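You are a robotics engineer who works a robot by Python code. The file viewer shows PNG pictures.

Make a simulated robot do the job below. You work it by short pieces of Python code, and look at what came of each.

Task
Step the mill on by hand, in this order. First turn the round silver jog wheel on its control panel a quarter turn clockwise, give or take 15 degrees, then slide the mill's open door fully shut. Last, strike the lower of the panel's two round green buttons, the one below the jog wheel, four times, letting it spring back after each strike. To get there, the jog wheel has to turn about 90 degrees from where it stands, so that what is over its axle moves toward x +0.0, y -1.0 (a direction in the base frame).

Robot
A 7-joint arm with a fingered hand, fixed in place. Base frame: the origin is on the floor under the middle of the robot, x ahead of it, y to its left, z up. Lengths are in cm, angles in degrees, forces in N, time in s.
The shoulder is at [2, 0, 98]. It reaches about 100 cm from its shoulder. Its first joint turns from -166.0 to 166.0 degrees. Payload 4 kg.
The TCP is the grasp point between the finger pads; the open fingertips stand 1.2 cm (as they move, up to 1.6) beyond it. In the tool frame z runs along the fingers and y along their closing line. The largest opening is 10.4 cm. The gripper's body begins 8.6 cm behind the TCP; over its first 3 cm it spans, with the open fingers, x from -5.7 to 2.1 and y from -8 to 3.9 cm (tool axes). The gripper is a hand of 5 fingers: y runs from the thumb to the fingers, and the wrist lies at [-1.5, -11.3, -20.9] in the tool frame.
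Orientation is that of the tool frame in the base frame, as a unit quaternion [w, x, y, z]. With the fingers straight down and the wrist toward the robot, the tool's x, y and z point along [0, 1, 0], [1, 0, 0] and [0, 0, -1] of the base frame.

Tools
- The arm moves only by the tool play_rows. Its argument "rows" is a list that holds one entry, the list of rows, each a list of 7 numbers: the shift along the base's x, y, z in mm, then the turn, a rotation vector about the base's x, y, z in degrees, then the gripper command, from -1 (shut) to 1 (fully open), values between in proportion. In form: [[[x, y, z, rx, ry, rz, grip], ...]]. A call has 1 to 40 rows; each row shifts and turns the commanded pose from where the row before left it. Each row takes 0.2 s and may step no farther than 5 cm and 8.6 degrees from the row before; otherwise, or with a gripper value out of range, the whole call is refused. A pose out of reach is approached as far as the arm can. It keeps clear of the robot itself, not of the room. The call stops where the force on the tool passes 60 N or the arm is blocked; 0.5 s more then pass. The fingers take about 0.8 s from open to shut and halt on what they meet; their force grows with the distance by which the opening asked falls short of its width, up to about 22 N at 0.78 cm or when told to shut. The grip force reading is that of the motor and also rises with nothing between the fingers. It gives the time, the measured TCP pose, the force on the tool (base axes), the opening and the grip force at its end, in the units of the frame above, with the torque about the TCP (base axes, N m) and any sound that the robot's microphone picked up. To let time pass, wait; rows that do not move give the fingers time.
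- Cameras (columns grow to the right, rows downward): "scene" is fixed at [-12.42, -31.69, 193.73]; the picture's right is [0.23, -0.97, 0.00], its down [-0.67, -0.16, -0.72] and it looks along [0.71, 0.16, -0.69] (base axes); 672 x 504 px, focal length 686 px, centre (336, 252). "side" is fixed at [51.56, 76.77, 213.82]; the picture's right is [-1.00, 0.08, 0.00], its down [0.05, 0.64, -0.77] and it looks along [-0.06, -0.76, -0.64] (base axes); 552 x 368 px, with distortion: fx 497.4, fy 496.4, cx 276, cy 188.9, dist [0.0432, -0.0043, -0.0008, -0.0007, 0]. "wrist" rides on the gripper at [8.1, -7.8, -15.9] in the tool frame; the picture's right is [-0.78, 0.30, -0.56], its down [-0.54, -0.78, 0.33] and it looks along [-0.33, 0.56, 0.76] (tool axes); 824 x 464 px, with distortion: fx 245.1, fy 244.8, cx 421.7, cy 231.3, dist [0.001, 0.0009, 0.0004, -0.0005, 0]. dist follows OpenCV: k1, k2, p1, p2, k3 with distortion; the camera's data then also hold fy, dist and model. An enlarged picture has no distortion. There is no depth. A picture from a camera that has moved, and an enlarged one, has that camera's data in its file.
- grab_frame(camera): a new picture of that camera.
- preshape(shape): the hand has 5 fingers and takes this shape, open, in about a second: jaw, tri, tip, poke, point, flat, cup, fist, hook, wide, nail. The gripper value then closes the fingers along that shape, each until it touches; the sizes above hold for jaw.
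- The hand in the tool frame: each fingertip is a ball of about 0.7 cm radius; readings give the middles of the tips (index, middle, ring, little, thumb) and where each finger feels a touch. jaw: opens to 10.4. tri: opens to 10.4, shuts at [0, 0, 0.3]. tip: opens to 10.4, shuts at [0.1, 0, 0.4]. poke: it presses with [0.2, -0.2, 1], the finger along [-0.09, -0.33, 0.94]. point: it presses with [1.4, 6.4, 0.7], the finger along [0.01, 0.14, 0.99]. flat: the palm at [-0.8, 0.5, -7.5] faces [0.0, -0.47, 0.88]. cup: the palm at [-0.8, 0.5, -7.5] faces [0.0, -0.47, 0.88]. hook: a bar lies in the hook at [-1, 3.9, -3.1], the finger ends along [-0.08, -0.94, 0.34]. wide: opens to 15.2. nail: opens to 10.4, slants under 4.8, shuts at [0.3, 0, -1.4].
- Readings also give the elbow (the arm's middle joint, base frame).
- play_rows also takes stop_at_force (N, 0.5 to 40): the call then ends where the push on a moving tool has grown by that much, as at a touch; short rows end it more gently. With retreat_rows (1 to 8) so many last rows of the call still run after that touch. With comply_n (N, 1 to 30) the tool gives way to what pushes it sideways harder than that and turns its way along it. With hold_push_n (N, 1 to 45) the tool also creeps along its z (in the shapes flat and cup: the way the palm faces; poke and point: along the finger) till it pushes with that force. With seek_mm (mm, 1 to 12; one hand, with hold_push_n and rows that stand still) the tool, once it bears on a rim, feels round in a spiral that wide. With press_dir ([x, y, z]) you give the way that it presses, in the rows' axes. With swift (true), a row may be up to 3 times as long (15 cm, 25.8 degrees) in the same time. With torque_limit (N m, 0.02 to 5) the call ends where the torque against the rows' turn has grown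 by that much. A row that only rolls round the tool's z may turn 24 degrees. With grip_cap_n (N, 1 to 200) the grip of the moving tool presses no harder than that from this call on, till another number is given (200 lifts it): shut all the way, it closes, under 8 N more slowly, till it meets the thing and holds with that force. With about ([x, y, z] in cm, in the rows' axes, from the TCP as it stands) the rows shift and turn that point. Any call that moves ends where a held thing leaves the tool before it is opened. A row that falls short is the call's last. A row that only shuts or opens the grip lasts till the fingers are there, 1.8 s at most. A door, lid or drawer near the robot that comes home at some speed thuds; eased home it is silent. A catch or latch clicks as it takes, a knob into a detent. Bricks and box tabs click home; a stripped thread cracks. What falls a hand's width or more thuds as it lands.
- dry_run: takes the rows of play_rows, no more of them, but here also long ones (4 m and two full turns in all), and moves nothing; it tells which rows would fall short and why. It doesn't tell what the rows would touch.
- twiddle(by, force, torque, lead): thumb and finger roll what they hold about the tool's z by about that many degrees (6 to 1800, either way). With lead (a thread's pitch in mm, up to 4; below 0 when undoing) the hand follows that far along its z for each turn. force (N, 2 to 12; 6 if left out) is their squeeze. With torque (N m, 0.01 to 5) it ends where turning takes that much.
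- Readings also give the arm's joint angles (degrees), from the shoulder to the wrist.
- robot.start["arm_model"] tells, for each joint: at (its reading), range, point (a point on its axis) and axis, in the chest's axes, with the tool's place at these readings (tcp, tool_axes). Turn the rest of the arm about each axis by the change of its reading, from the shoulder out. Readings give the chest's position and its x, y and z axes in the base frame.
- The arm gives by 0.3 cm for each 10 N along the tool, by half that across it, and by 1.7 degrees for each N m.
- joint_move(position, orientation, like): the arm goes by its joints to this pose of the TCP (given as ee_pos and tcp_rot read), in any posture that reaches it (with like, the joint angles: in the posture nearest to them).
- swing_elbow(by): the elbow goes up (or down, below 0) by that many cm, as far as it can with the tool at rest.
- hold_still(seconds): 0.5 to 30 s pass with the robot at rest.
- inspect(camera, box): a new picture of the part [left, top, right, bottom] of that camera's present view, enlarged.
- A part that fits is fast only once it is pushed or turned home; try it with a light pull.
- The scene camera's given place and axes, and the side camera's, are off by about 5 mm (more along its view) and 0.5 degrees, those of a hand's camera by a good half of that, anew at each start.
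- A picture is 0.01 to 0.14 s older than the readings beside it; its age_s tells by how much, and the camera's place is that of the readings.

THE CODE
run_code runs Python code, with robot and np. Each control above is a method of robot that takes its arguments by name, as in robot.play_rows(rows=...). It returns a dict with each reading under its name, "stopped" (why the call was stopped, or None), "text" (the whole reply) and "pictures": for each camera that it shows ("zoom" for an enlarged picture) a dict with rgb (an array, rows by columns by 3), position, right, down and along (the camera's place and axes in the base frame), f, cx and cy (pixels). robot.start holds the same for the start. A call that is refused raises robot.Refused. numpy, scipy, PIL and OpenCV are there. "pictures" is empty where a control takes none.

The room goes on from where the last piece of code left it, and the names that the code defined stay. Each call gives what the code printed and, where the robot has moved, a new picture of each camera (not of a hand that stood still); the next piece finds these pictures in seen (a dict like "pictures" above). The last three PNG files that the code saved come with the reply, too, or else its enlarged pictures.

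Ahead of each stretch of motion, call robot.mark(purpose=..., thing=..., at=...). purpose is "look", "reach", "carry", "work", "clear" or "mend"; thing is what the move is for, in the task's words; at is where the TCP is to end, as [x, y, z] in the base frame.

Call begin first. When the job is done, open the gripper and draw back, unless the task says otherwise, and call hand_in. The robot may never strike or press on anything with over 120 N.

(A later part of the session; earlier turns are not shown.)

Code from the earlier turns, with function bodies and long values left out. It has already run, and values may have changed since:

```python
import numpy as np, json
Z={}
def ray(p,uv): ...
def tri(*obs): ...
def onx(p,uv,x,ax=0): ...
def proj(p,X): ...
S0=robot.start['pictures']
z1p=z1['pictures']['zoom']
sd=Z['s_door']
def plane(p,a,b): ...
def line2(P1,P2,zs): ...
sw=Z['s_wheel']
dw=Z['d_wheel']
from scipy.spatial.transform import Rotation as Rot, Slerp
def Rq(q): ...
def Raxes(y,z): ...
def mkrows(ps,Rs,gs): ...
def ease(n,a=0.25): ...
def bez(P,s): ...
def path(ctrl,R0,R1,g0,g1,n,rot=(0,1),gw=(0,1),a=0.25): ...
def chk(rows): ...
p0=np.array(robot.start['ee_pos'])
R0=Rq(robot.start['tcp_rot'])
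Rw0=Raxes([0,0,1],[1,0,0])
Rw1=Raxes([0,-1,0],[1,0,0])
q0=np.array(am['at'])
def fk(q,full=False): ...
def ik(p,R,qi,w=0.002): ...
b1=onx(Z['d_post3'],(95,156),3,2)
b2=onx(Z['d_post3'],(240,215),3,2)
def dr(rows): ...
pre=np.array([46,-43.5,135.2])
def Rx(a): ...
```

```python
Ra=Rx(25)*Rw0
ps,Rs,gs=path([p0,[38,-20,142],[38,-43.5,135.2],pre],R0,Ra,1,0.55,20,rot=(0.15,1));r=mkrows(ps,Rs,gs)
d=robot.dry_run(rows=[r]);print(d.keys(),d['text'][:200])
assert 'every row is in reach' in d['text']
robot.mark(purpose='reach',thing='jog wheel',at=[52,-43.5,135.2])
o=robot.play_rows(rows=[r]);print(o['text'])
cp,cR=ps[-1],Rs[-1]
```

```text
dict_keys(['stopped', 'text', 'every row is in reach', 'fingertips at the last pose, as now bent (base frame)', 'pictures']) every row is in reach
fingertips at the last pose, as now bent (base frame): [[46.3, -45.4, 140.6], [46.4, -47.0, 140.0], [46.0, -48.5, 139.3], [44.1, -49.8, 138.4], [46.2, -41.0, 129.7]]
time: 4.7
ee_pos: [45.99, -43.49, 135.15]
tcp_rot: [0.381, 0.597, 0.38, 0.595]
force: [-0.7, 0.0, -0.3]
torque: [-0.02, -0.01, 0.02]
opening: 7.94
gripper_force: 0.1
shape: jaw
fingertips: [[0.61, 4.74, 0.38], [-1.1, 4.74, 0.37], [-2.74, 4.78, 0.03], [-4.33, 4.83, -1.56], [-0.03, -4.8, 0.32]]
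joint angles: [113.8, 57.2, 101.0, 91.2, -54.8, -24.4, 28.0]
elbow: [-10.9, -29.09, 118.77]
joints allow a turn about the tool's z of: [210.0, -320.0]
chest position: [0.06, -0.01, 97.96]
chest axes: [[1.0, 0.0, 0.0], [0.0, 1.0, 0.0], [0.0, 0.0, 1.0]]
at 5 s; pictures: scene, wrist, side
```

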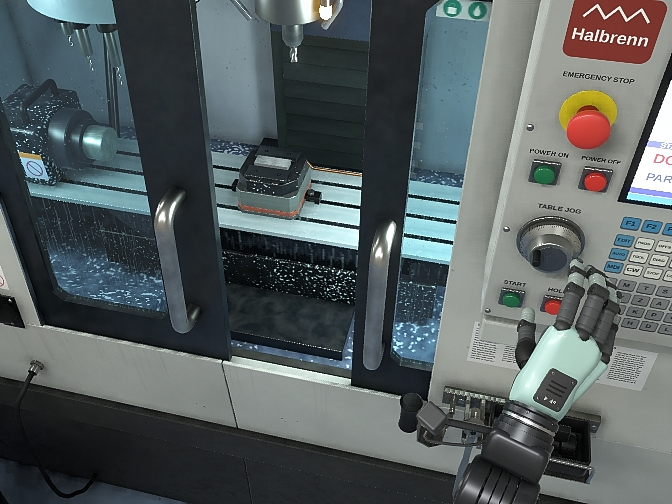

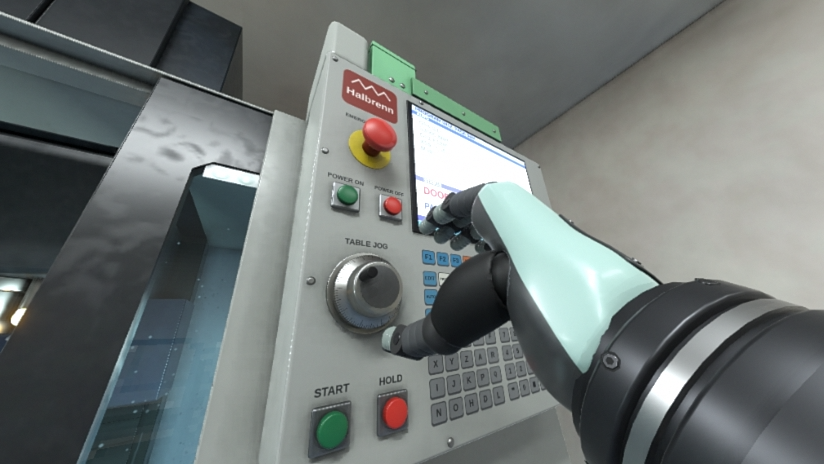

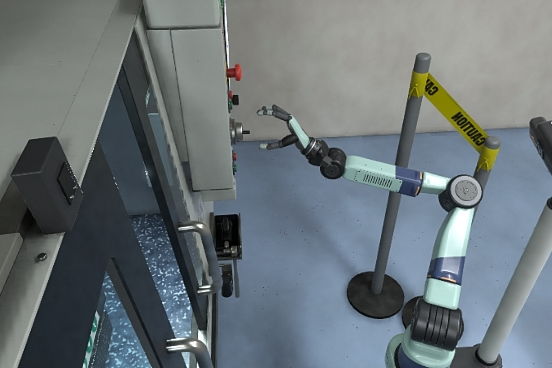

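```python
W1=seen['wrist'];o1=o
Z['w_wheel']=robot.inspect(camera='wrist',box=[295,245,435,345])['pictures']['zoom']
Z['d_hand']=robot.inspect(camera='side',box=[215,95,310,160])['pictures']['zoom']
Z['s_hand']=robot.inspect(camera='scene',box=[480,215,640,335])['pictures']['zoom']
def tips(o):
    return np.array(o['ee_pos'])+Rq(o['tcp_rot']).apply(np.array(o['fingertips']))
T=tips(o);print(T.round(2))
for k in('w_wheel','d_hand','s_hand'): print(k,[proj(Z[k],t).round(0) for t in T])
for X in ([49.88,-41.67,135.87],[51.91,-43.45,135.2]): print(proj(Z['w_wheel'],X))
print(W1['position'])
```

```text
[[ 46.37 -44.93 139.71]
 [ 46.36 -46.48 138.99]
 [ 46.01 -47.99 138.33]
 [ 44.42 -49.45 137.71]
 [ 46.31 -41.5  130.78]]
w_wheel [array([693., -79.]), array([759., -33.]), array([831.,   3.]), array([945.,  20.]), array([544., 436.])]
d_hand [array([266., 104.]), array([265., 100.]), array([270.,  95.]), array([300.,  90.]), array([274., 292.])]
s_hand [array([383., 220.]), array([436., 248.]), array([489., 284.]), array([543., 352.]), array([187., 421.])]
[459.4345401  141.96648194]
[497.67757424 197.42373062]
[ 30.05 -32.87 131.53]
at 5 s; pictures: 037_zoom.png, 038_zoom.png, 039_zoom.png
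```

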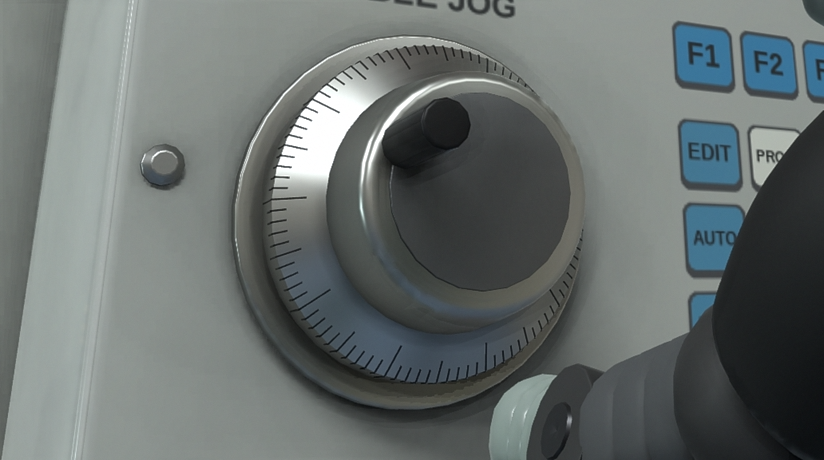

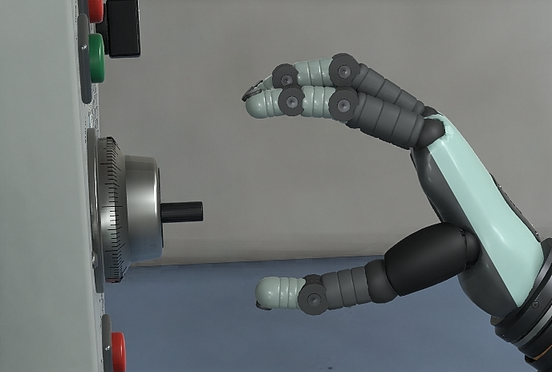

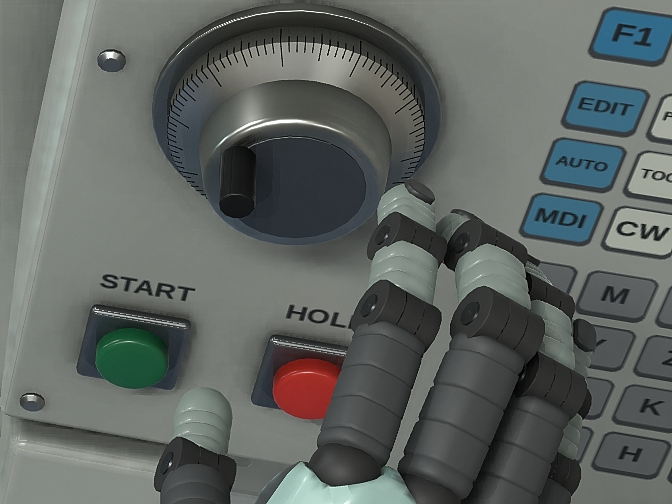

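```python
def shifted(p,du,dv,fref):
    q=dict(p);q['cx']=p['cx']+du*p['f']/fref;q['cy']=p['cy']+dv*p['f']/fref;return q
fs=Z['s_hand']['f'];fd=Z['d_hand']['f']
cs=lambda p:shifted(p,20,-10,fs);cd=lambda p:shifted(p,-5,0,fd)
ww=Z['w_wheel']
print('pin',tri((cs(sw),(247.5,366)),(cd(dw),(328,120.5)),(ww,(446,123))),tri((cs(sw),(247.5,366)),(cd(dw),(328,120.5))),tri((cd(dw),(328,120.5)),(ww,(446,123))))
print('face',tri((cs(sw),(332,338)),(cd(dw),(285,116)),(ww,(481,190))),tri((cs(sw),(332,338)),(cd(dw),(285,116))),tri((cd(dw),(285,116)),(ww,(481,190))))
print('screw',tri((cs(sw),(69,160)),(cd(dw),(217,171)),(ww,(165,162))))
print('start',tri((cs(z1p),(197,401)),(cd(dw),(248,336)),(W1,(333,430))))
def circ(p,pts,x):
    P=np.array([onx(p,q,x)[1:] for q in pts]);A=np.c_[2*P,np.ones(len(P))];s=np.linalg.lstsq(A,(P**2).sum(1),rcond=None)[0];r=np.sqrt(s[2]+s[0]**2+s[1]**2)
    return s[:2].round(2),r.round(2),(np.linalg.norm(P-s[:2],axis=1)-r).round(2)
for x in (51.4,51.6,51.8):
    print(x,circ(ww,[(480,92),(570,195),(492,291),(390,190),(420,258),(545,125),(555,255)],x),circ(cs(sw),[(432,335),(330,267),(335,407),(290,275),(400,290),(405,385),(275,395)],x))
```

```text
pin (array([ 49.48, -41.2 , 136.04]), [0.03, 0.08, 0.08]) (array([ 49.53, -41.23, 135.95]), [0.02, 0.02]) (array([ 49.49, -41.17, 136.05]), [0.08, 0.08])
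face (array([ 51.53, -42.93, 135.23]), [0.07, 0.06, 0.06]) (array([ 51.54, -42.99, 135.17]), [0.04, 0.04]) (array([ 51.51, -42.86, 135.25]), [0.03, 0.03])
screw (array([ 54.76, -37.38, 136.08]), [0.04, 0.09, 0.05])
start (array([ 53.88, -40.04, 124.33]), [0.01, 0.01, 0.02])
51.4 (array([-42.93, 135.28]), np.float64(2.0), array([ 0.01, -0.03,  0.01,  0.03, -0.05, -0.02,  0.05])) (array([-42.96, 135.32]), np.float64(1.93), array([ 0.03,  0.03, -0.01, -0.02, -0.03, -0.01,  0.01]))
51.6 (array([-43.03, 135.31]), np.float64(2.02), array([ 0.01, -0.03,  0.01,  0.03, -0.06, -0.02,  0.05])) (array([-43.  , 135.14]), np.float64(1.93), array([ 0.03,  0.03, -0.01, -0.02, -0.03, -0.01,  0.01]))
51.8 (array([-43.12, 135.35]), np.float64(2.04), array([ 0.01, -0.03,  0.01,  0.03, -0.05, -0.01,  0.04])) (array([-43.04, 134.96]), np.float64(1.94), array([ 0.03,  0.03, -0.01, -0.02, -0.03, -0.01,  0.01]))
at 5 s; pictures: none, as the robot has not moved
```

```python
G=np.array([52.05,-42.97,135.25])
ps,Rs,gs=path([cp,[48.5,G[1],G[2]],G],cR,cR,0.55,0.5,7,a=0.4);r=mkrows(ps,Rs,gs)
r+=[[0,0,0,0,0,0,-1]]
robot.mark(purpose='reach',thing='jog wheel',at=G.tolist())
o=robot.play_rows(rows=[r],grip_cap_n=14);print(o['text'])
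cp=G.copy()
Z['a']=robot.inspect(camera='side',box=[215,95,310,160])['pictures']['zoom']
Z['b']=robot.inspect(camera='scene',box=[480,190,640,310])['pictures']['zoom']
Z['c']=robot.inspect(camera='wrist',box=[320,170,540,390])['pictures']['zoom']
```

```text
time: 8.2
ee_pos: [52.02, -43.03, 135.03]
tcp_rot: [0.381, 0.598, 0.38, 0.594]
force: [-0.6, 0.1, 0.6]
torque: [0.0, -0.01, 0.01]
opening: 4.41
gripper_force: 13.7
shape: jaw
fingertips: [[0.66, 3.15, 0.44], [-1.09, 3.0, 0.43], [-2.82, 2.57, 0.05], [-4.24, 2.74, -1.23], [-0.01, -2.92, 0.33]]
touch: [[0.46, 2.69, 0.47], [-0.88, 2.5, 0.47], -, -, [-0.01, -2.36, 0.37]]
joint angles: [104.1, 54.6, 94.9, 86.0, -49.0, -26.7, 23.2]
elbow: [-5.7, -29.99, 120.14]
joints allow a turn about the tool's z of: [60.0, -310.0]
chest position: [0.06, -0.01, 97.96]
chest axes: [[1.0, 0.0, 0.0], [0.0, 1.0, 0.0], [0.0, 0.0, 1.0]]
at 8 s; pictures: scene, wrist, side, 041_zoom.png, 042_zoom.png, 043_zoom.png
```

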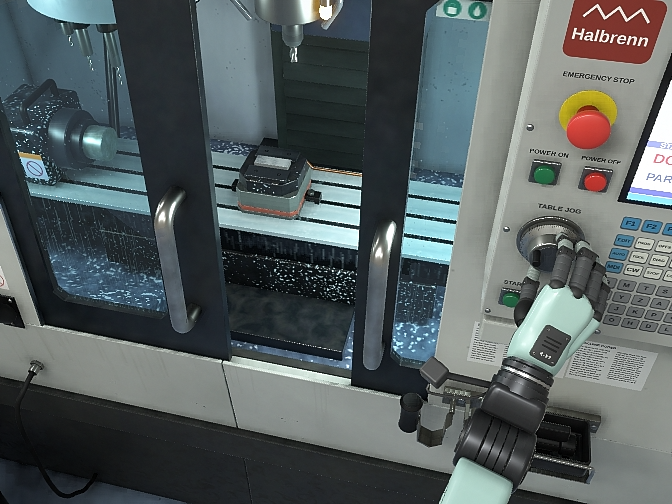

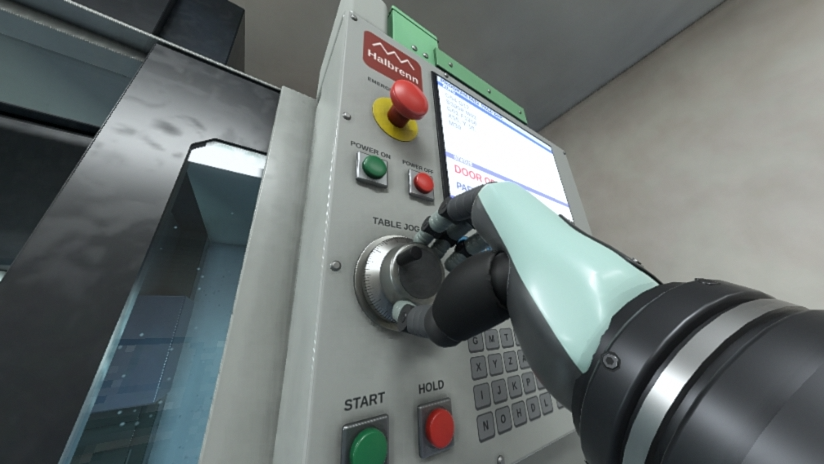

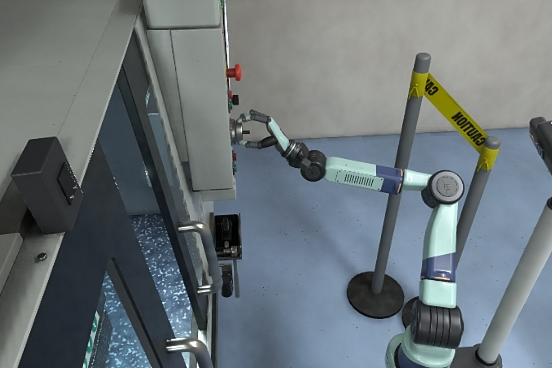

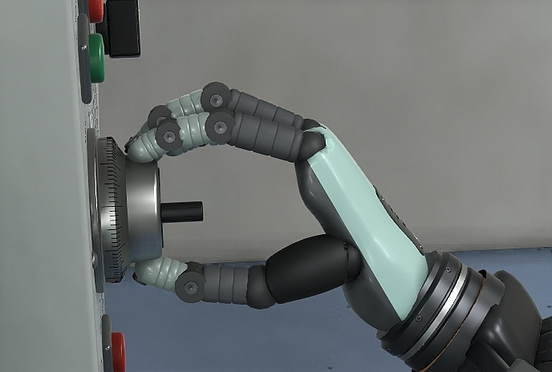

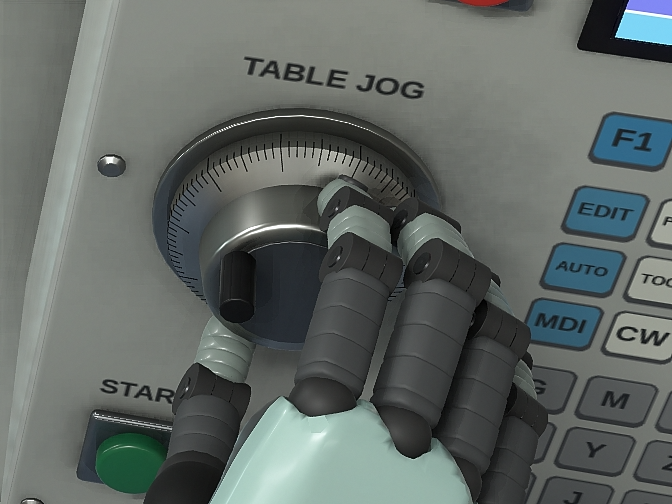

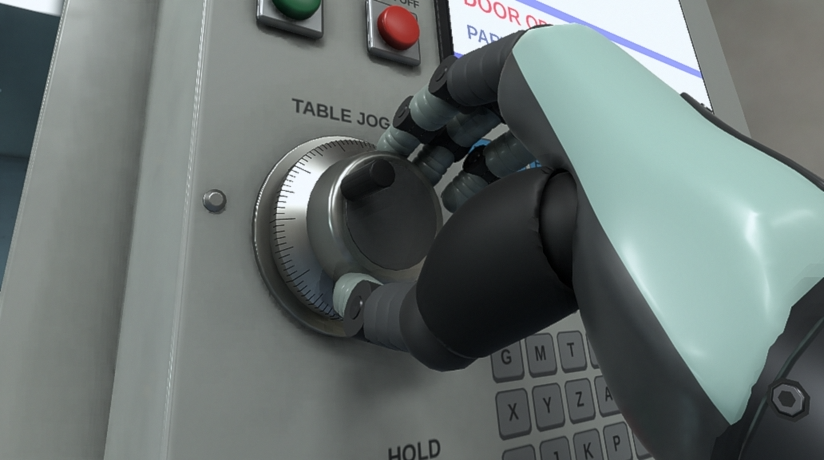

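```python
s=ease(14,0.3)
turn=[[0,0,0,float(90*(s[i+1]-s[i])),0,0,-1] for i in range(14)]
print(chk(turn));print(robot.dry_run(rows=[turn])['text'])
s2=ease(18,0.3)
turn2=[[0,0,0,float(95*(s2[i+1]-s2[i])),0,0,-1] for i in range(18)]
print(chk(turn2));print(robot.dry_run(rows=[turn2])['text'])
q=np.array(o['joint angles'])
for a in range(25,125,10):
    q,e=ik(G,Rx(a)*Rw0,q);print(a,q.round(0),round(e,2),fk(q,True)[2][3].round(0))
```

```text
(14, np.float64(0.0), np.float64(8.2))
every row is in reach
fingertips at the last pose, as now bent (base frame): [[52.4, -46.0, 134.4], [52.4, -45.2, 132.9], [52.0, -44.2, 131.5], [50.8, -43.7, 130.2], [52.3, -40.3, 136.3]]
(18, np.float64(0.0), np.float64(6.7))
every row is in reach
fingertips at the last pose, as now bent (base frame): [[52.4, -46.0, 134.1], [52.4, -45.0, 132.7], [52.0, -43.8, 131.4], [50.8, -43.2, 130.1], [52.3, -40.5, 136.6]]
25 [104.  55.  95.  86. -49. -27.  23.] 0.0 [ -5. -30. 120.]
35 [105.  49.  92.  88. -34. -27.  23.] 0.0 [ -5. -28. 123.]
45 [106.  43.  90.  89. -20. -27.  25.] 0.0 [ -5. -25. 126.]
55 [107.  38.  88.  90.  -8. -24.  28.] 0.0 [ -5. -22. 128.]
65 [108.  32.  86.  89.   4. -21.  32.] 0.0 [ -4. -19. 130.]
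75 [108.  25.  81.  88.  16. -15.  36.] 0.0 [ -3. -16. 132.]
85 [105.  18.  73.  86.  27.  -7.  42.] 0.0 [ -1. -12. 134.]
95 [94. 12. 55. 84. 31.  3. 53.] 0.0 [  2.  -8. 135.]
105 [82. 10. 41. 81. 22. 12. 74.] 0.0 [  3.  -6. 135.]
115 [78. 10. 36. 77. 17. 21. 87.] 0.0 [  3.  -6. 135.]
at 8 s; pictures: scene, wrist, side
```

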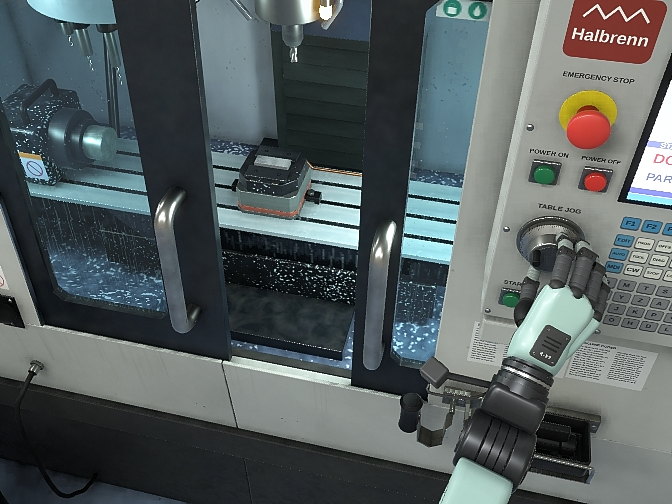

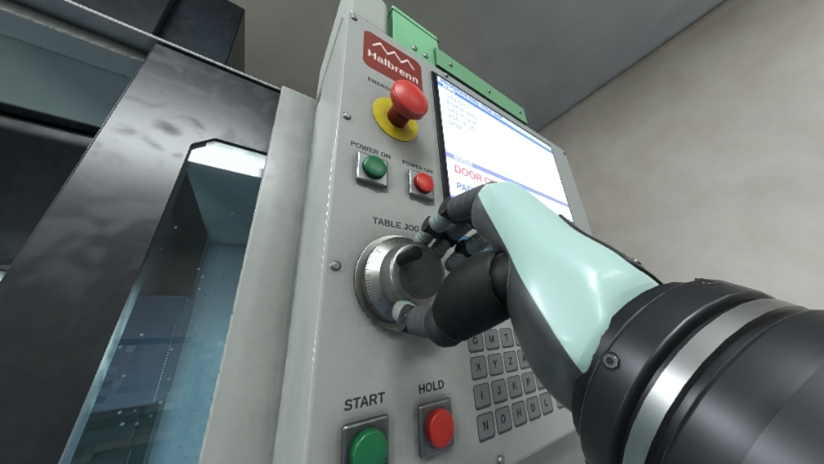

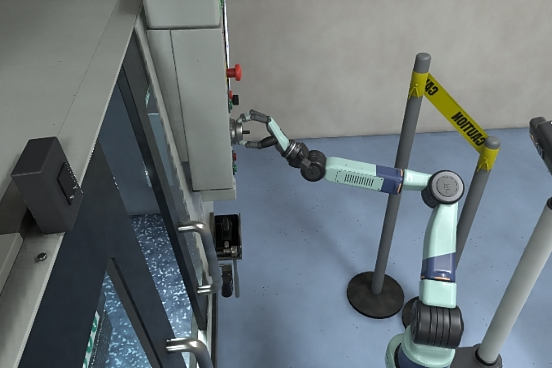

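```python
s2=ease(18,0.3)
turn=[[0,0,0,float(90*(s2[i+1]-s2[i])),0,0,-1] for i in range(18)]
robot.mark(purpose='work',thing='jog wheel',at=G.tolist())
o=robot.play_rows(rows=[turn],about=[0,0,0.17],torque_limit=1.2);print(o['text'])
print('roll',(Rq(o['tcp_rot'])*Ra.inv()).as_rotvec(degrees=True).round(1))
Z['a']=robot.inspect(camera='side',box=[195,112,287,174])['pictures']['zoom']
Z['b']=robot.inspect(camera='scene',box=[495,203,607,287])['pictures']['zoom']
Z['c']=robot.inspect(camera='wrist',box=[320,170,540,390])['pictures']['zoom']
```

```text
time: 12.2
ee_pos: [51.94, -42.77, 135.31]
tcp_rot: [-0.151, 0.693, -0.15, 0.689]
force: [-1.9, -2.6, -1.7]
torque: [-0.03, 0.04, -0.03]
opening: 4.2
gripper_force: 13.6
shape: jaw
fingertips: [[0.66, 3.15, 0.44], [-1.09, 3.0, 0.43], [-2.74, 2.35, -0.01], [-4.26, 2.57, -1.22], [-0.03, -2.7, 0.37]]
touch: [[0.52, 2.69, 0.51], [-0.99, 2.49, 0.45], -, -, [0.02, -2.32, 0.4]]
joint angles: [66.0, 8.4, 21.4, 77.5, 25.2, 22.1, 80.7]
elbow: [4.01, -5.08, 135.67]
joints allow a turn about the tool's z of: [110.0, -10.0]
chest position: [0.06, -0.02, 97.96]
chest axes: [[1.0, 0.0, 0.0], [0.0, 1.0, 0.0001], [0.0, -0.0001, 1.0]]
roll [89.6  0.4 -0.1]
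at 12 s; pictures: scene, wrist, side, 049_zoom.png, 050_zoom.png, 051_zoom.png
```

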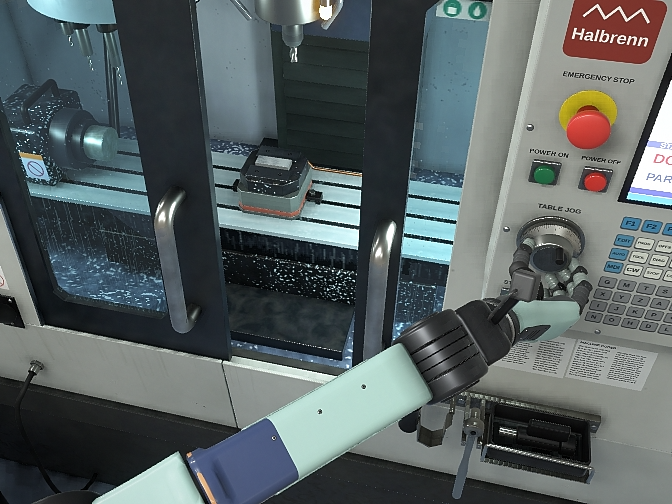

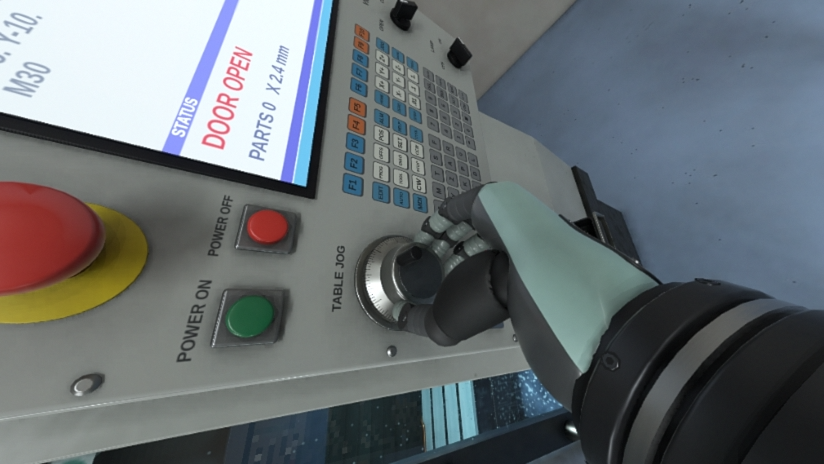

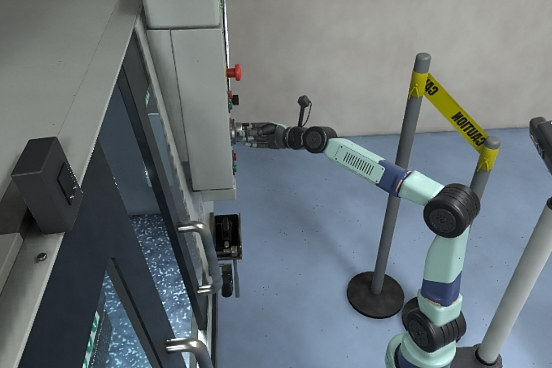

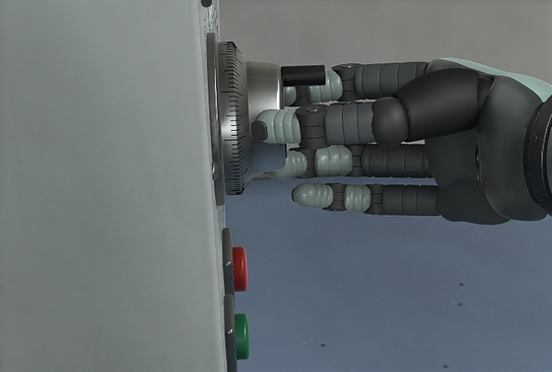

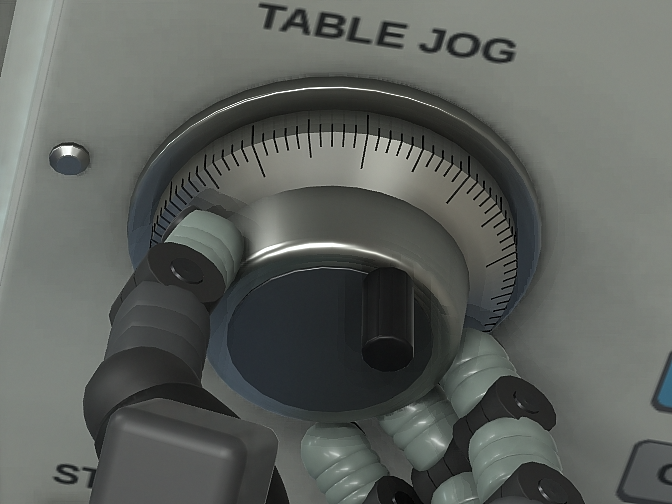

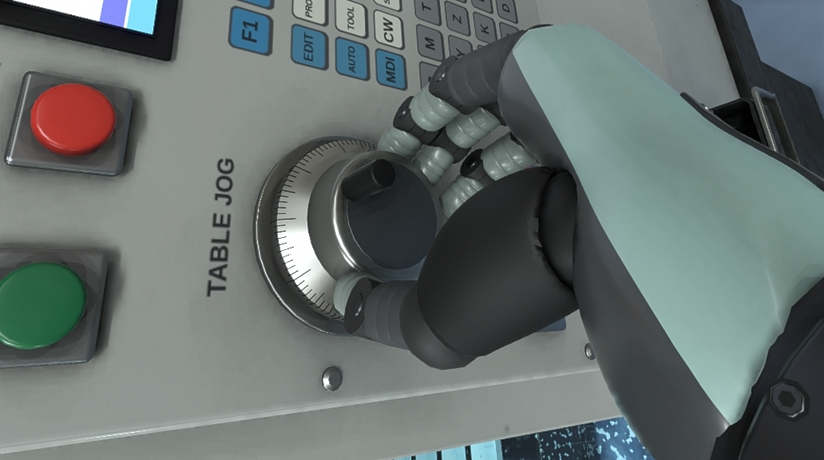

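```python
C=np.array([-42.97,135.2])
def pinang(p,uv):
    P=onx(cs(p),uv,49.52)[1:]-C;return np.degrees(np.arctan2(P[1],P[0])).round(1),np.linalg.norm(P).round(2)
print(pinang(sw,(247.5,366)),pinang(Z['b'],(387.5,353)))
print('handle',line2(plane(cs(Z['s_h']),(331,180),(314,400)),plane(cd(Z['d_h']),(259,130),(291,250)),[100,105,110,115]))
print('frame edge',[onx(cs(S0['scene']),(447,280),x) for x in (65,67)])
print('holder',tri((cs(S0['scene']),(411,401)),(cd(Z['d_h']),(339,274))))
cp=np.array(o['ee_pos']);cR=Rx(90)*Ra
H=np.array([62.45,-20.4,110.])
def Rh(yaw,pitch=5.4): return Rot.from_rotvec([0,pitch,0],degrees=True)*Rot.from_rotvec([0,0,yaw],degrees=True)*Rw1
def to_handle(yaw,n=18):
    R=Rh(yaw);preH=H-R.apply([0,0,7.5])
    ps,Rs,gs=path([cp,cp+[-13,0,0],preH-R.apply([0,0,13])+[0,-2,4],preH],cR,R,0.5,0.5,n,rot=(0.15,0.95))
    return ps,Rs,gs
for yaw in (0,10,20,30):
    ps,Rs,gs=to_handle(yaw);r=mkrows(ps,Rs,gs);R=Rs[-1]
    print(yaw,chk(r),dr(r+[[*(R.apply([0,0,78.])),0,0,0,.5]]+[[0,26,0,0,0,0,-1]]*10))
    for Y in (-20.4,5):
        for qi in ([67,44,71,114,27,-67,33],[57,90,110,114,0,-80,-20]):
            q,e=ik(np.array([62.7,Y,110]),R,np.array(qi,float));print('   ',Y,q.round(0),round(e,2),fk(q,True)[2][3].round(0))
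print(np.array(ps).round(1))
```

```text
(np.float64(23.9), np.float64(1.9)) (np.float64(114.6), np.float64(1.87))
handle [array([ 61.47, -20.16, 100.  ]), array([ 61.95, -20.18, 105.  ]), array([ 62.44, -20.19, 110.  ]), array([ 62.92, -20.21, 115.  ])]
frame edge [array([ 65.  , -30.97, 115.11]), array([ 67.  , -30.96, 113.08])]
holder (array([ 58.89, -28.01,  89.42]), [0.04, 0.04])
0 (18, np.float64(28.3), np.float64(2.2)) every row is in reach
    -20.4 [ 69.  39.  74. 112.  37. -61.  25.] 0.0 [ 10. -22. 128.]
    -20.4 [ 66.  93. 113. 112.  13. -86. -26.] 0.0 [ 18. -35.  96.]
    5 [ 32.  43.  75. 108.  51. -95.  21.] 0.0 [ 24. -14. 126.]
    5 [  33.   81.  103.  108.   13. -115.  -12.] 0.0 [ 34. -20. 104.]
10 (18, np.float64(27.6), np.float64(2.3)) every row is in reach
    -20.4 [ 77.  39.  76. 113.  28. -48.  29.] 0.0 [  8. -23. 127.]
    -20.4 [ 71.  94. 114. 113.  19. -73. -29.] 0.0 [ 14. -36.  95.]
    5 [ 40.  40.  77. 113.  47. -82.  22.] 0.0 [ 21. -16. 127.]
    5 [  37.   88.  110.  113.   10. -106.  -20.] 0.0 [ 32. -23.  99.]
20 (18, np.float64(27.0), np.float64(2.7)) every row is in reach
    -20.4 [ 83.  44.  79. 112.  18. -36.  31.] 0.0 [  5. -26. 125.]
    -20.4 [ 77.  95. 115. 112.  28. -59. -34.] 0.0 [ 11. -37.  95.]
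    5 [ 49.  39.  80. 116.  41. -68.  25.] 0.0 [ 18. -18. 128.]
    5 [ 43.  90. 112. 116.  15. -93. -21.] 0.0 [ 30. -26.  98.]
30 (18, np.float64(26.4), np.float64(3.2)) every row is in reach
    -20.4 [ 87.  52.  84. 109.  10. -23.  28.] 0.0 [  3. -30. 121.]
    -20.4 [ 81.  94. 114. 109.  40. -45. -42.] 0.0 [  8. -37.  96.]
    5 [ 57.  39.  82. 118.  33. -54.  28.] 0.0 [ 15. -20. 127.]
    5 [ 50.  91. 113. 118.  20. -80. -23.] 0.0 [ 27. -29.  97.]
[[ 51.9 -42.8 135.3]
 [ 51.5 -42.8 135.3]
 [ 50.2 -42.7 135.2]
 [ 48.3 -42.4 134.6]
 [ 46.3 -41.7 133.3]
 [ 45.1 -40.5 131.3]
 [ 44.6 -39.2 129. ]
 [ 44.6 -37.9 126.8]
 [ 44.9 -36.5 124.6]
 [ 45.6 -35.  122.4]
 [ 46.5 -33.6 120.4]
 [ 47.5 -32.2 118.5]
 [ 48.8 -30.7 116.7]
 [ 50.1 -29.2 115. ]
 [ 51.7 -27.7 113.4]
 [ 53.3 -26.3 112.2]
 [ 54.7 -25.2 111.3]
 [ 55.6 -24.4 110.8]
 [ 56.  -24.2 110.6]]
at 12 s; pictures: scene, wrist, side
```

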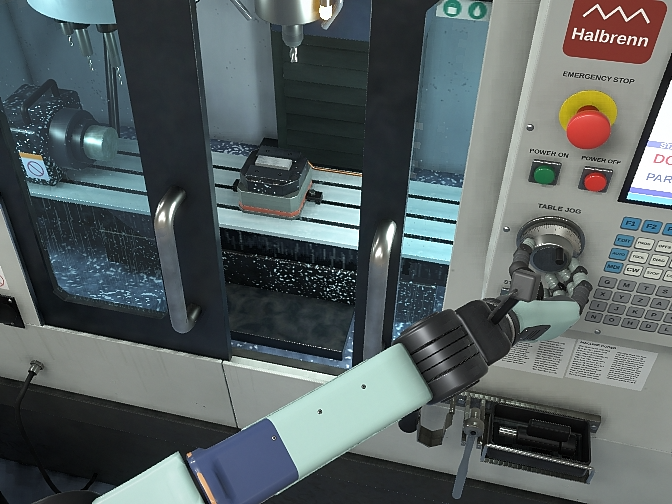

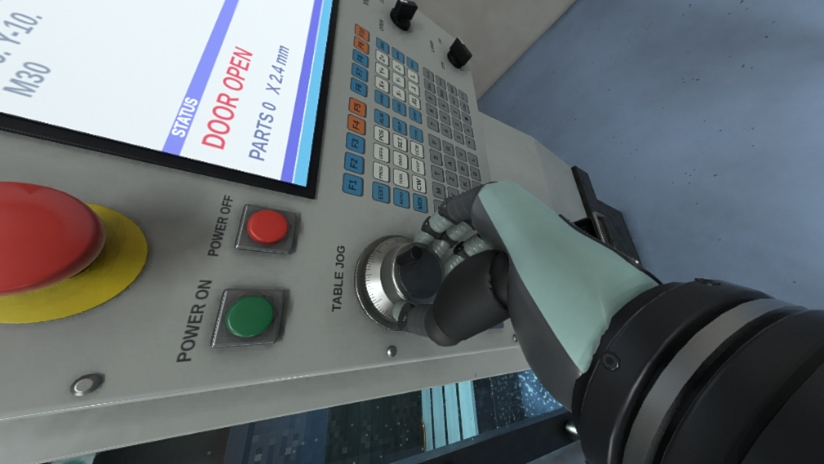

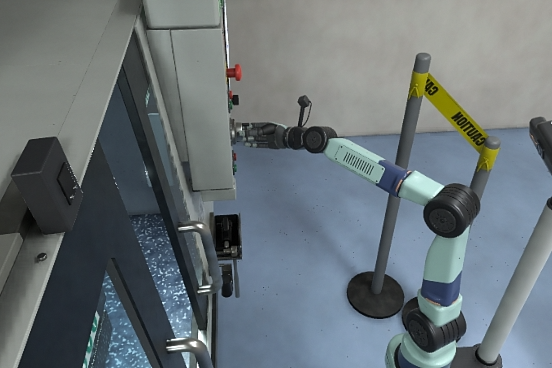

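```python
H=np.array([62.44,-20.2,110.]);RH=Rh(15)
GH=H+RH.apply([0,0,0.3])
hand=np.array([[x,y,z] for x in(-5.8,2.4) for y,z in((5.5,1.2),(7.0,-4),(-5.5,1.2),(-6,-4),(4,-9),(-8,-10))]+[[8.1+2,-7.8,-15.9+2]])
def dbox(P,lo,hi): return np.linalg.norm(np.maximum(0,np.maximum(lo-P,P-hi)),axis=1).min()
ctrl=[cp,cp+[-13,0,0],[42,-36,122],GH-RH.apply([0,0,22])+[0,3,0],GH-RH.apply([0,0,10]),GH]
ps,Rs,gs=path(ctrl,cR,RH,0.5,0.5,22,rot=(0.12,0.8),a=0.3);r=mkrows(ps,Rs,gs)
for p,R in zip(ps,Rs):
    P=p+R.apply(hand);print(p.round(1),'panel',dbox(P,np.array([53.8,-100,113]),np.array([70,-35.3,180])).round(1),'bar in tool',R.inv().apply(H-p).round(1))
print(chk(r),dr([[0,0,0,0,0,0,.5]]+r+[[0,26,0,0,0,0,-1]]*10))
```

```text
[ 51.9 -42.8 135.3] panel 0.7 bar in tool [-32.5  -9.8  10.5]
[ 51.6 -42.8 135.3] panel 1.0 bar in tool [-32.5  -9.8  10.8]
[ 50.6 -42.7 135.2] panel 2.0 bar in tool [-32.4  -9.8  11.9]
[ 49.  -42.6 135. ] panel 3.6 bar in tool [-32.1  -9.7  13.5]
[ 47.  -42.2 134.2] panel 5.6 bar in tool [-31.2  -9.7  15.4]
[ 45.1 -41.2 132.7] panel 7.4 bar in tool [-29.2  -9.9  17.6]
[ 43.8 -39.9 130.7] panel 8.6 bar in tool [-26.2 -10.   19.5]
[ 43.1 -38.2 128.4] panel 9.2 bar in tool [-22.8  -9.7  20.6]
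[ 42.8 -36.4 126.1] panel 9.3 bar in tool [-19.5  -9.1  21.2]
[ 42.9 -34.6 123.8] panel 9.1 bar in tool [-16.2  -8.2  21.3]
[ 43.3 -32.7 121.6] panel 8.6 bar in tool [-13.1  -7.1  21. ]
[ 44.  -30.8 119.5] panel 7.7 bar in tool [-10.2  -5.8  20.2]
[ 45.  -29.  117.5] panel 6.6 bar in tool [-7.5 -4.4 19. ]
[ 46.4 -27.2 115.7] panel 5.7 bar in tool [-5.2 -3.1 17.4]
[ 48.1 -25.5 114.1] panel 5.5 bar in tool [-3.3 -1.8 15.4]
[ 50.3 -24.1 112.7] panel 6.1 bar in tool [-1.8 -0.8 12.9]
[ 52.7 -22.9 111.7] panel 5.4 bar in tool [-0.8 -0.1 10.2]
[ 55.3 -22.  111. ] panel 5.5 bar in tool [-0.3  0.1  7.4]
[ 57.7 -21.3 110.5] panel 6.2 bar in tool [-0.1  0.1  4.9]
[ 59.8 -20.8 110.3] panel 6.7 bar in tool [-0.   0.1  2.7]
[ 61.4 -20.5 110.1] panel 7.1 bar in tool [-0.   0.   1.1]
[ 62.4 -20.2 110. ] panel 7.3 bar in tool [-0.  0.  0.]
[ 62.7 -20.1 110. ] panel 7.4 bar in tool [ 0.  -0.  -0.3]
(22, np.float64(29.2), np.float64(2.5)) every row is in reach
at 12 s; pictures: scene, wrist, side
```

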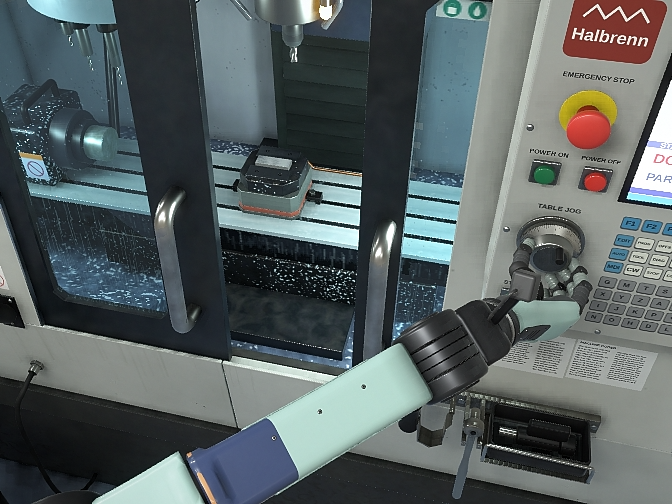

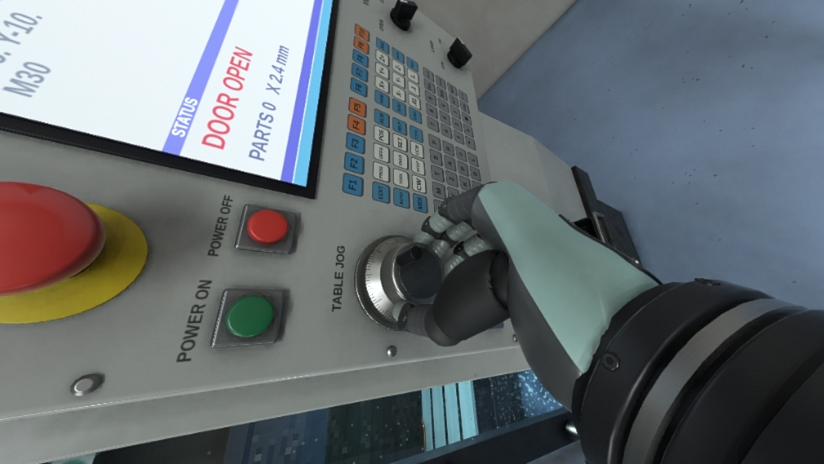

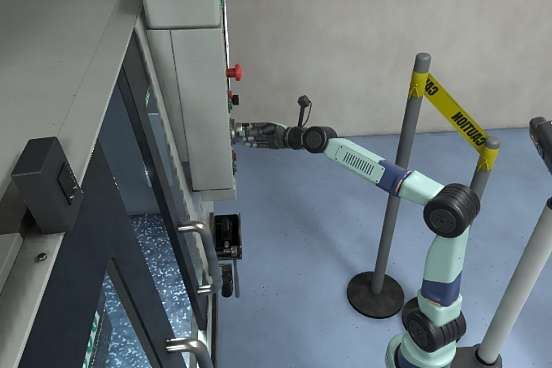

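```python
robot.mark(purpose='clear',thing='jog wheel',at=[47,-42.2,134.2])
o=robot.play_rows(rows=[[[0,0,0,0,0,0,0.5]]]);print(o['ee_pos'],o['opening'],o['stopped'])
assert o['opening']>7
robot.mark(purpose='reach',thing="open door's handle",at=GH.round(1).tolist())
o=robot.play_rows(rows=[r]);print(o['text'])
cp,cR=GH.copy(),RH
Z['b']=robot.inspect(camera='scene',box=[495,203,607,287])['pictures']['zoom']
Z['a']=robot.inspect(camera='side',box=[160,205,300,300])['pictures']['zoom']
Z['c']=robot.inspect(camera='scene',box=[310,220,470,340])['pictures']['zoom']
```

```text
[52.07, -42.68, 135.28] 7.94 None
time: 19.9
ee_pos: [62.81, -20.06, 109.86]
tcp_rot: [-0.094, 0.735, 0.089, 0.666]
force: [-0.4, -0.8, -0.2]
torque: [0.02, -0.02, -0.01]
opening: 7.89
gripper_force: 0.0
shape: jaw
fingertips: [[0.56, 4.59, 0.43], [-1.11, 4.6, 0.37], [-2.7, 4.6, 0.15], [-4.31, 4.68, -1.45], [0.02, -4.72, 0.34]]
joint angles: [-30.6, 30.2, -64.2, 112.4, 164.3, 36.8, -53.1]
elbow: [18.47, 9.64, 130.77]
joints allow a turn about the tool's z of: [30.0, 0.0]
chest position: [0.06, -0.01, 97.96]
chest axes: [[1.0, 0.0, 0.0], [0.0, 1.0, 0.0], [0.0, 0.0, 1.0]]
at 20 s; pictures: scene, wrist, side, 062_zoom.png, 063_zoom.png, 064_zoom.png
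```

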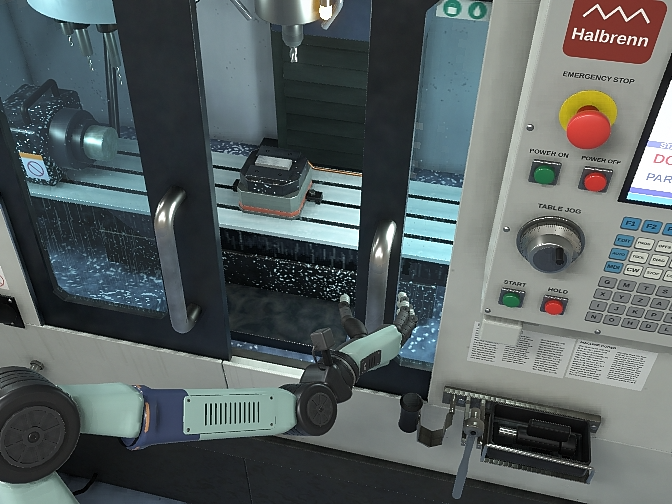

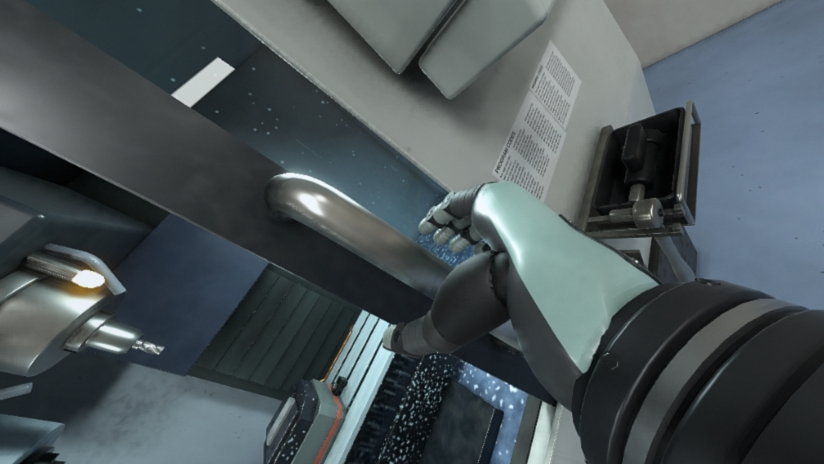

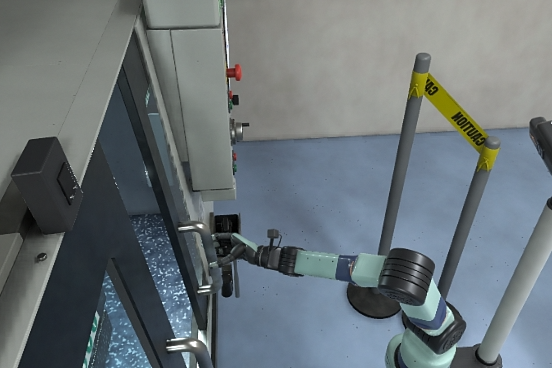

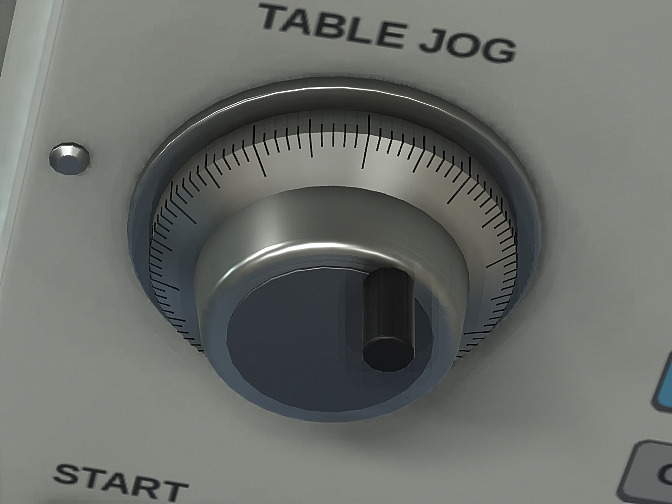

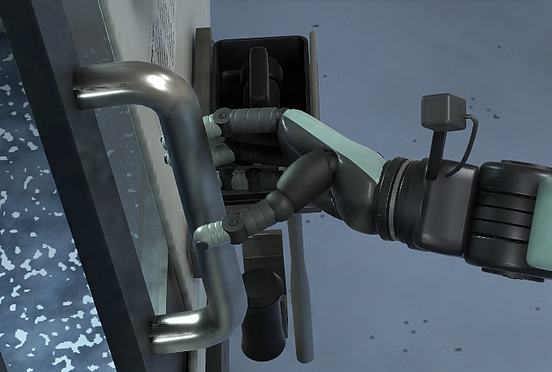

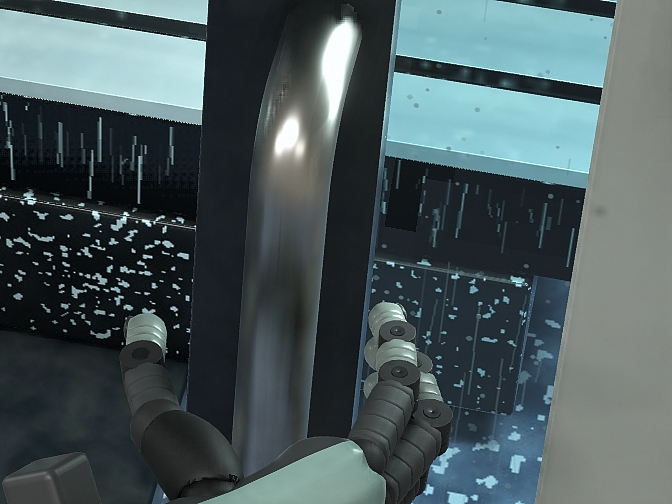

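```python
print(pinang(Z['b'],(388.5,354)))
T=tips(o);print(T.round(2))
for k in('a','c'): print(k,[proj((cd if k=='a' else cs)(Z[k]),t).round(0) for t in T])
W2=seen['wrist']
Pw=plane(W2,(345,222),(420,268));Ps=plane(cs(Z['c']),(284,230),(271,420));Pd=plane(cd(Z['a']),(187,140),(222,275))
for A,B in((Pw,Ps),(Ps,Pd),(Pw,Pd)): print(line2(A,B,[110]))
print(robot.dry_run(rows=[[[0,20,0,0,0,0,-1]]*13])['text'])
q=np.array(o['joint angles'])
for Y in np.arange(-20,7,2.5):
    q,e=ik(np.array([62.7,Y,110]),RH,q);print(Y,q.round(0),round(e,2),fk(q,True)[2][3].round(0))
# door edges
for nm,uv in (('L',(210,421)),('R',(464,473))): print(nm,[onx(cs(sd),uv,x) for x in (66.2,66.5,67.7)])
print('L handle',line2(plane(cs(sd),(78,190),(101,320)),(np.array([1,0,-0.097]),62.44-0.097*110),[100,110]))
```

```text
(np.float64(115.5), np.float64(1.86))
[[ 64.45 -24.38 110.29]
 [ 64.23 -24.42 108.63]
 [ 63.87 -24.48 107.07]
 [ 62.19 -24.98 105.62]
 [ 61.93 -15.41 109.94]]
a [array([169., 143.]), array([174., 158.]), array([181., 172.]), array([206., 179.]), array([202., 237.])]
c [array([392., 320.]), array([390., 352.]), array([387., 385.]), array([391., 443.]), array([155., 334.])]
[array([ 61.55, -20.27, 110.  ])]
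[array([ 62.23, -20.17, 110.  ])]
[array([ 62.29, -20.44, 110.  ])]
every row is in reach
fingertips at the last pose, as now bent (base frame): [[64.4, 1.5, 110.4], [64.2, 1.5, 108.7], [63.8, 1.4, 107.2], [62.2, 0.9, 105.7], [61.9, 10.5, 110.1]]
-20.0 [-31.  30. -64. 113. 164.  37. -53.] 0.0 [ 18.  10. 131.]
-17.5 [-40.  35. -74. 114. 164.  37. -46.] 0.0 [ 19.  14. 129.]
-15.0 [-47.  40. -80. 115. 164.  36. -39.] 0.0 [ 19.  18. 127.]
-12.5 [-53.  45. -85. 116. 164.  35. -34.] 0.0 [ 18.  21. 125.]
-10.0 [-57.  49. -88. 117. 164.  33. -30.] 0.0 [ 18.  24. 123.]
-7.5 [-61.  52. -90. 117. 164.  30. -26.] 0.0 [ 16.  26. 121.]
-5.0 [-65.  55. -92. 117. 164.  27. -23.] 0.0 [ 15.  28. 120.]
-2.5 [-69.  57. -93. 117. 164.  24. -21.] 0.0 [ 14.  30. 119.]
0.0 [-72.  59. -94. 117. 164.  21. -19.] 0.0 [ 12.  31. 118.]
2.5 [-75.  60. -94. 116. 164.  18. -17.] 0.0 [ 11.  32. 117.]
5.0 [-78.  62. -94. 115. 164.  14. -15.] 0.0 [  9.  33. 116.]
L [array([66.2 ,  9.89, 80.52]), array([66.5 , 10.05, 80.09]), array([67.7 , 10.68, 78.36])]
R [array([ 66.2 , -15.46,  80.05]), array([ 66.5 , -15.39,  79.61]), array([ 67.7 , -15.15,  77.88])]
L handle [array([ 61.47,  15.96, 100.  ]), array([ 62.44,  16.  , 110.  ])]
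at 20 s; pictures: scene, wrist, side
```

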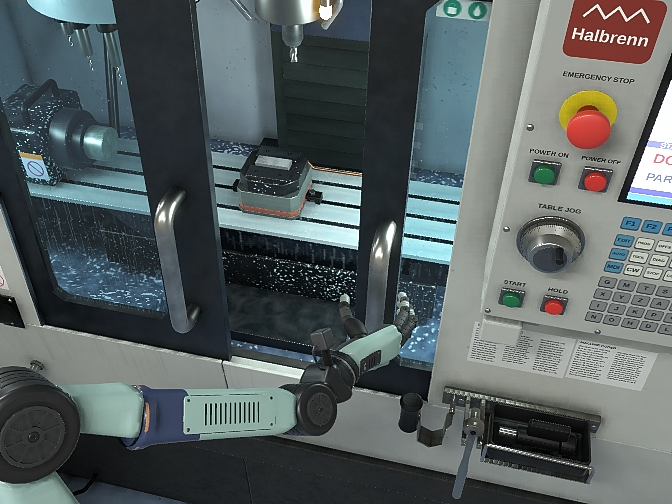

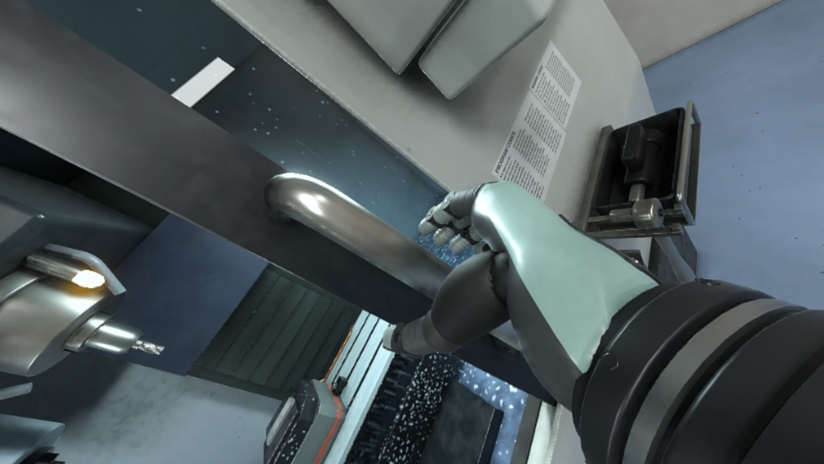

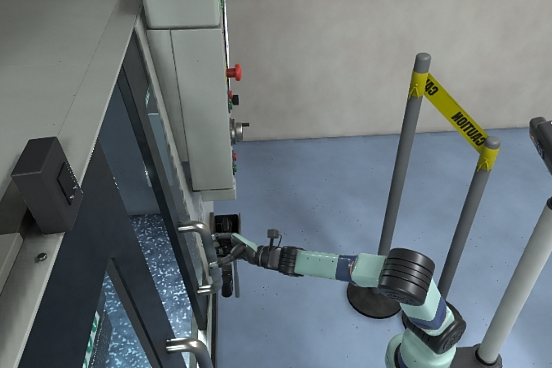

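```python
w0=S0['wrist'];fb=onx(w0,(152,290),0,2);print('stand foot',fb)
for z in (60,75,90): print('stand top',onx(w0,(78,240),z,2),'table',onx(w0,(55,200),z,2))
assert fb[1]>55
robot.mark(purpose='reach',thing="open door's handle",at=GH.round(1).tolist())
o=robot.play_rows(rows=[[[0,0,0,0,0,0,-1]]],grip_cap_n=200);print(o['text'])
```

```text
stand foot [32.11 58.72  0.  ]
stand top [34.5  62.86 60.  ] table [40.97 73.21 60.  ]
stand top [33.34 55.78 75.  ] table [38.84 64.58 75.  ]
stand top [32.18 48.7  90.  ] table [36.72 55.96 90.  ]
time: 23.0
ee_pos: [62.91, -20.1, 110.0]
tcp_rot: [-0.092, 0.735, 0.09, 0.666]
force: [3.7, -2.3, -0.1]
mean force: [0.65, -0.79, -0.06]
torque: [-0.22, 0.02, -0.01]
opening: 2.26
gripper_force: 22.6
shape: jaw
fingertips: [[0.59, 2.12, 0.4], [-1.07, 2.09, 0.45], [-2.86, 2.35, 0.04], [-4.3, 2.06, -1.22], [0.07, -1.44, 0.31]]
touch: [[0.62, 1.7, 0.12], [-1.14, 1.66, 0.2], [-2.92, 1.79, -0.06], [-4.29, 1.72, -1.15], [0.08, -1.0, 0.11]]
joint angles: [-30.6, 30.4, -64.3, 112.3, 164.4, 36.9, -53.3]
elbow: [18.62, 9.37, 130.72]
joints allow a turn about the tool's z of: [30.0, 0.0]
chest position: [0.07, -0.01, 97.96]
chest axes: [[1.0, 0.0, -0.0001], [0.0, 1.0, 0.0], [0.0001, 0.0, 1.0]]
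at 23 s; pictures: scene, wrist, side
```

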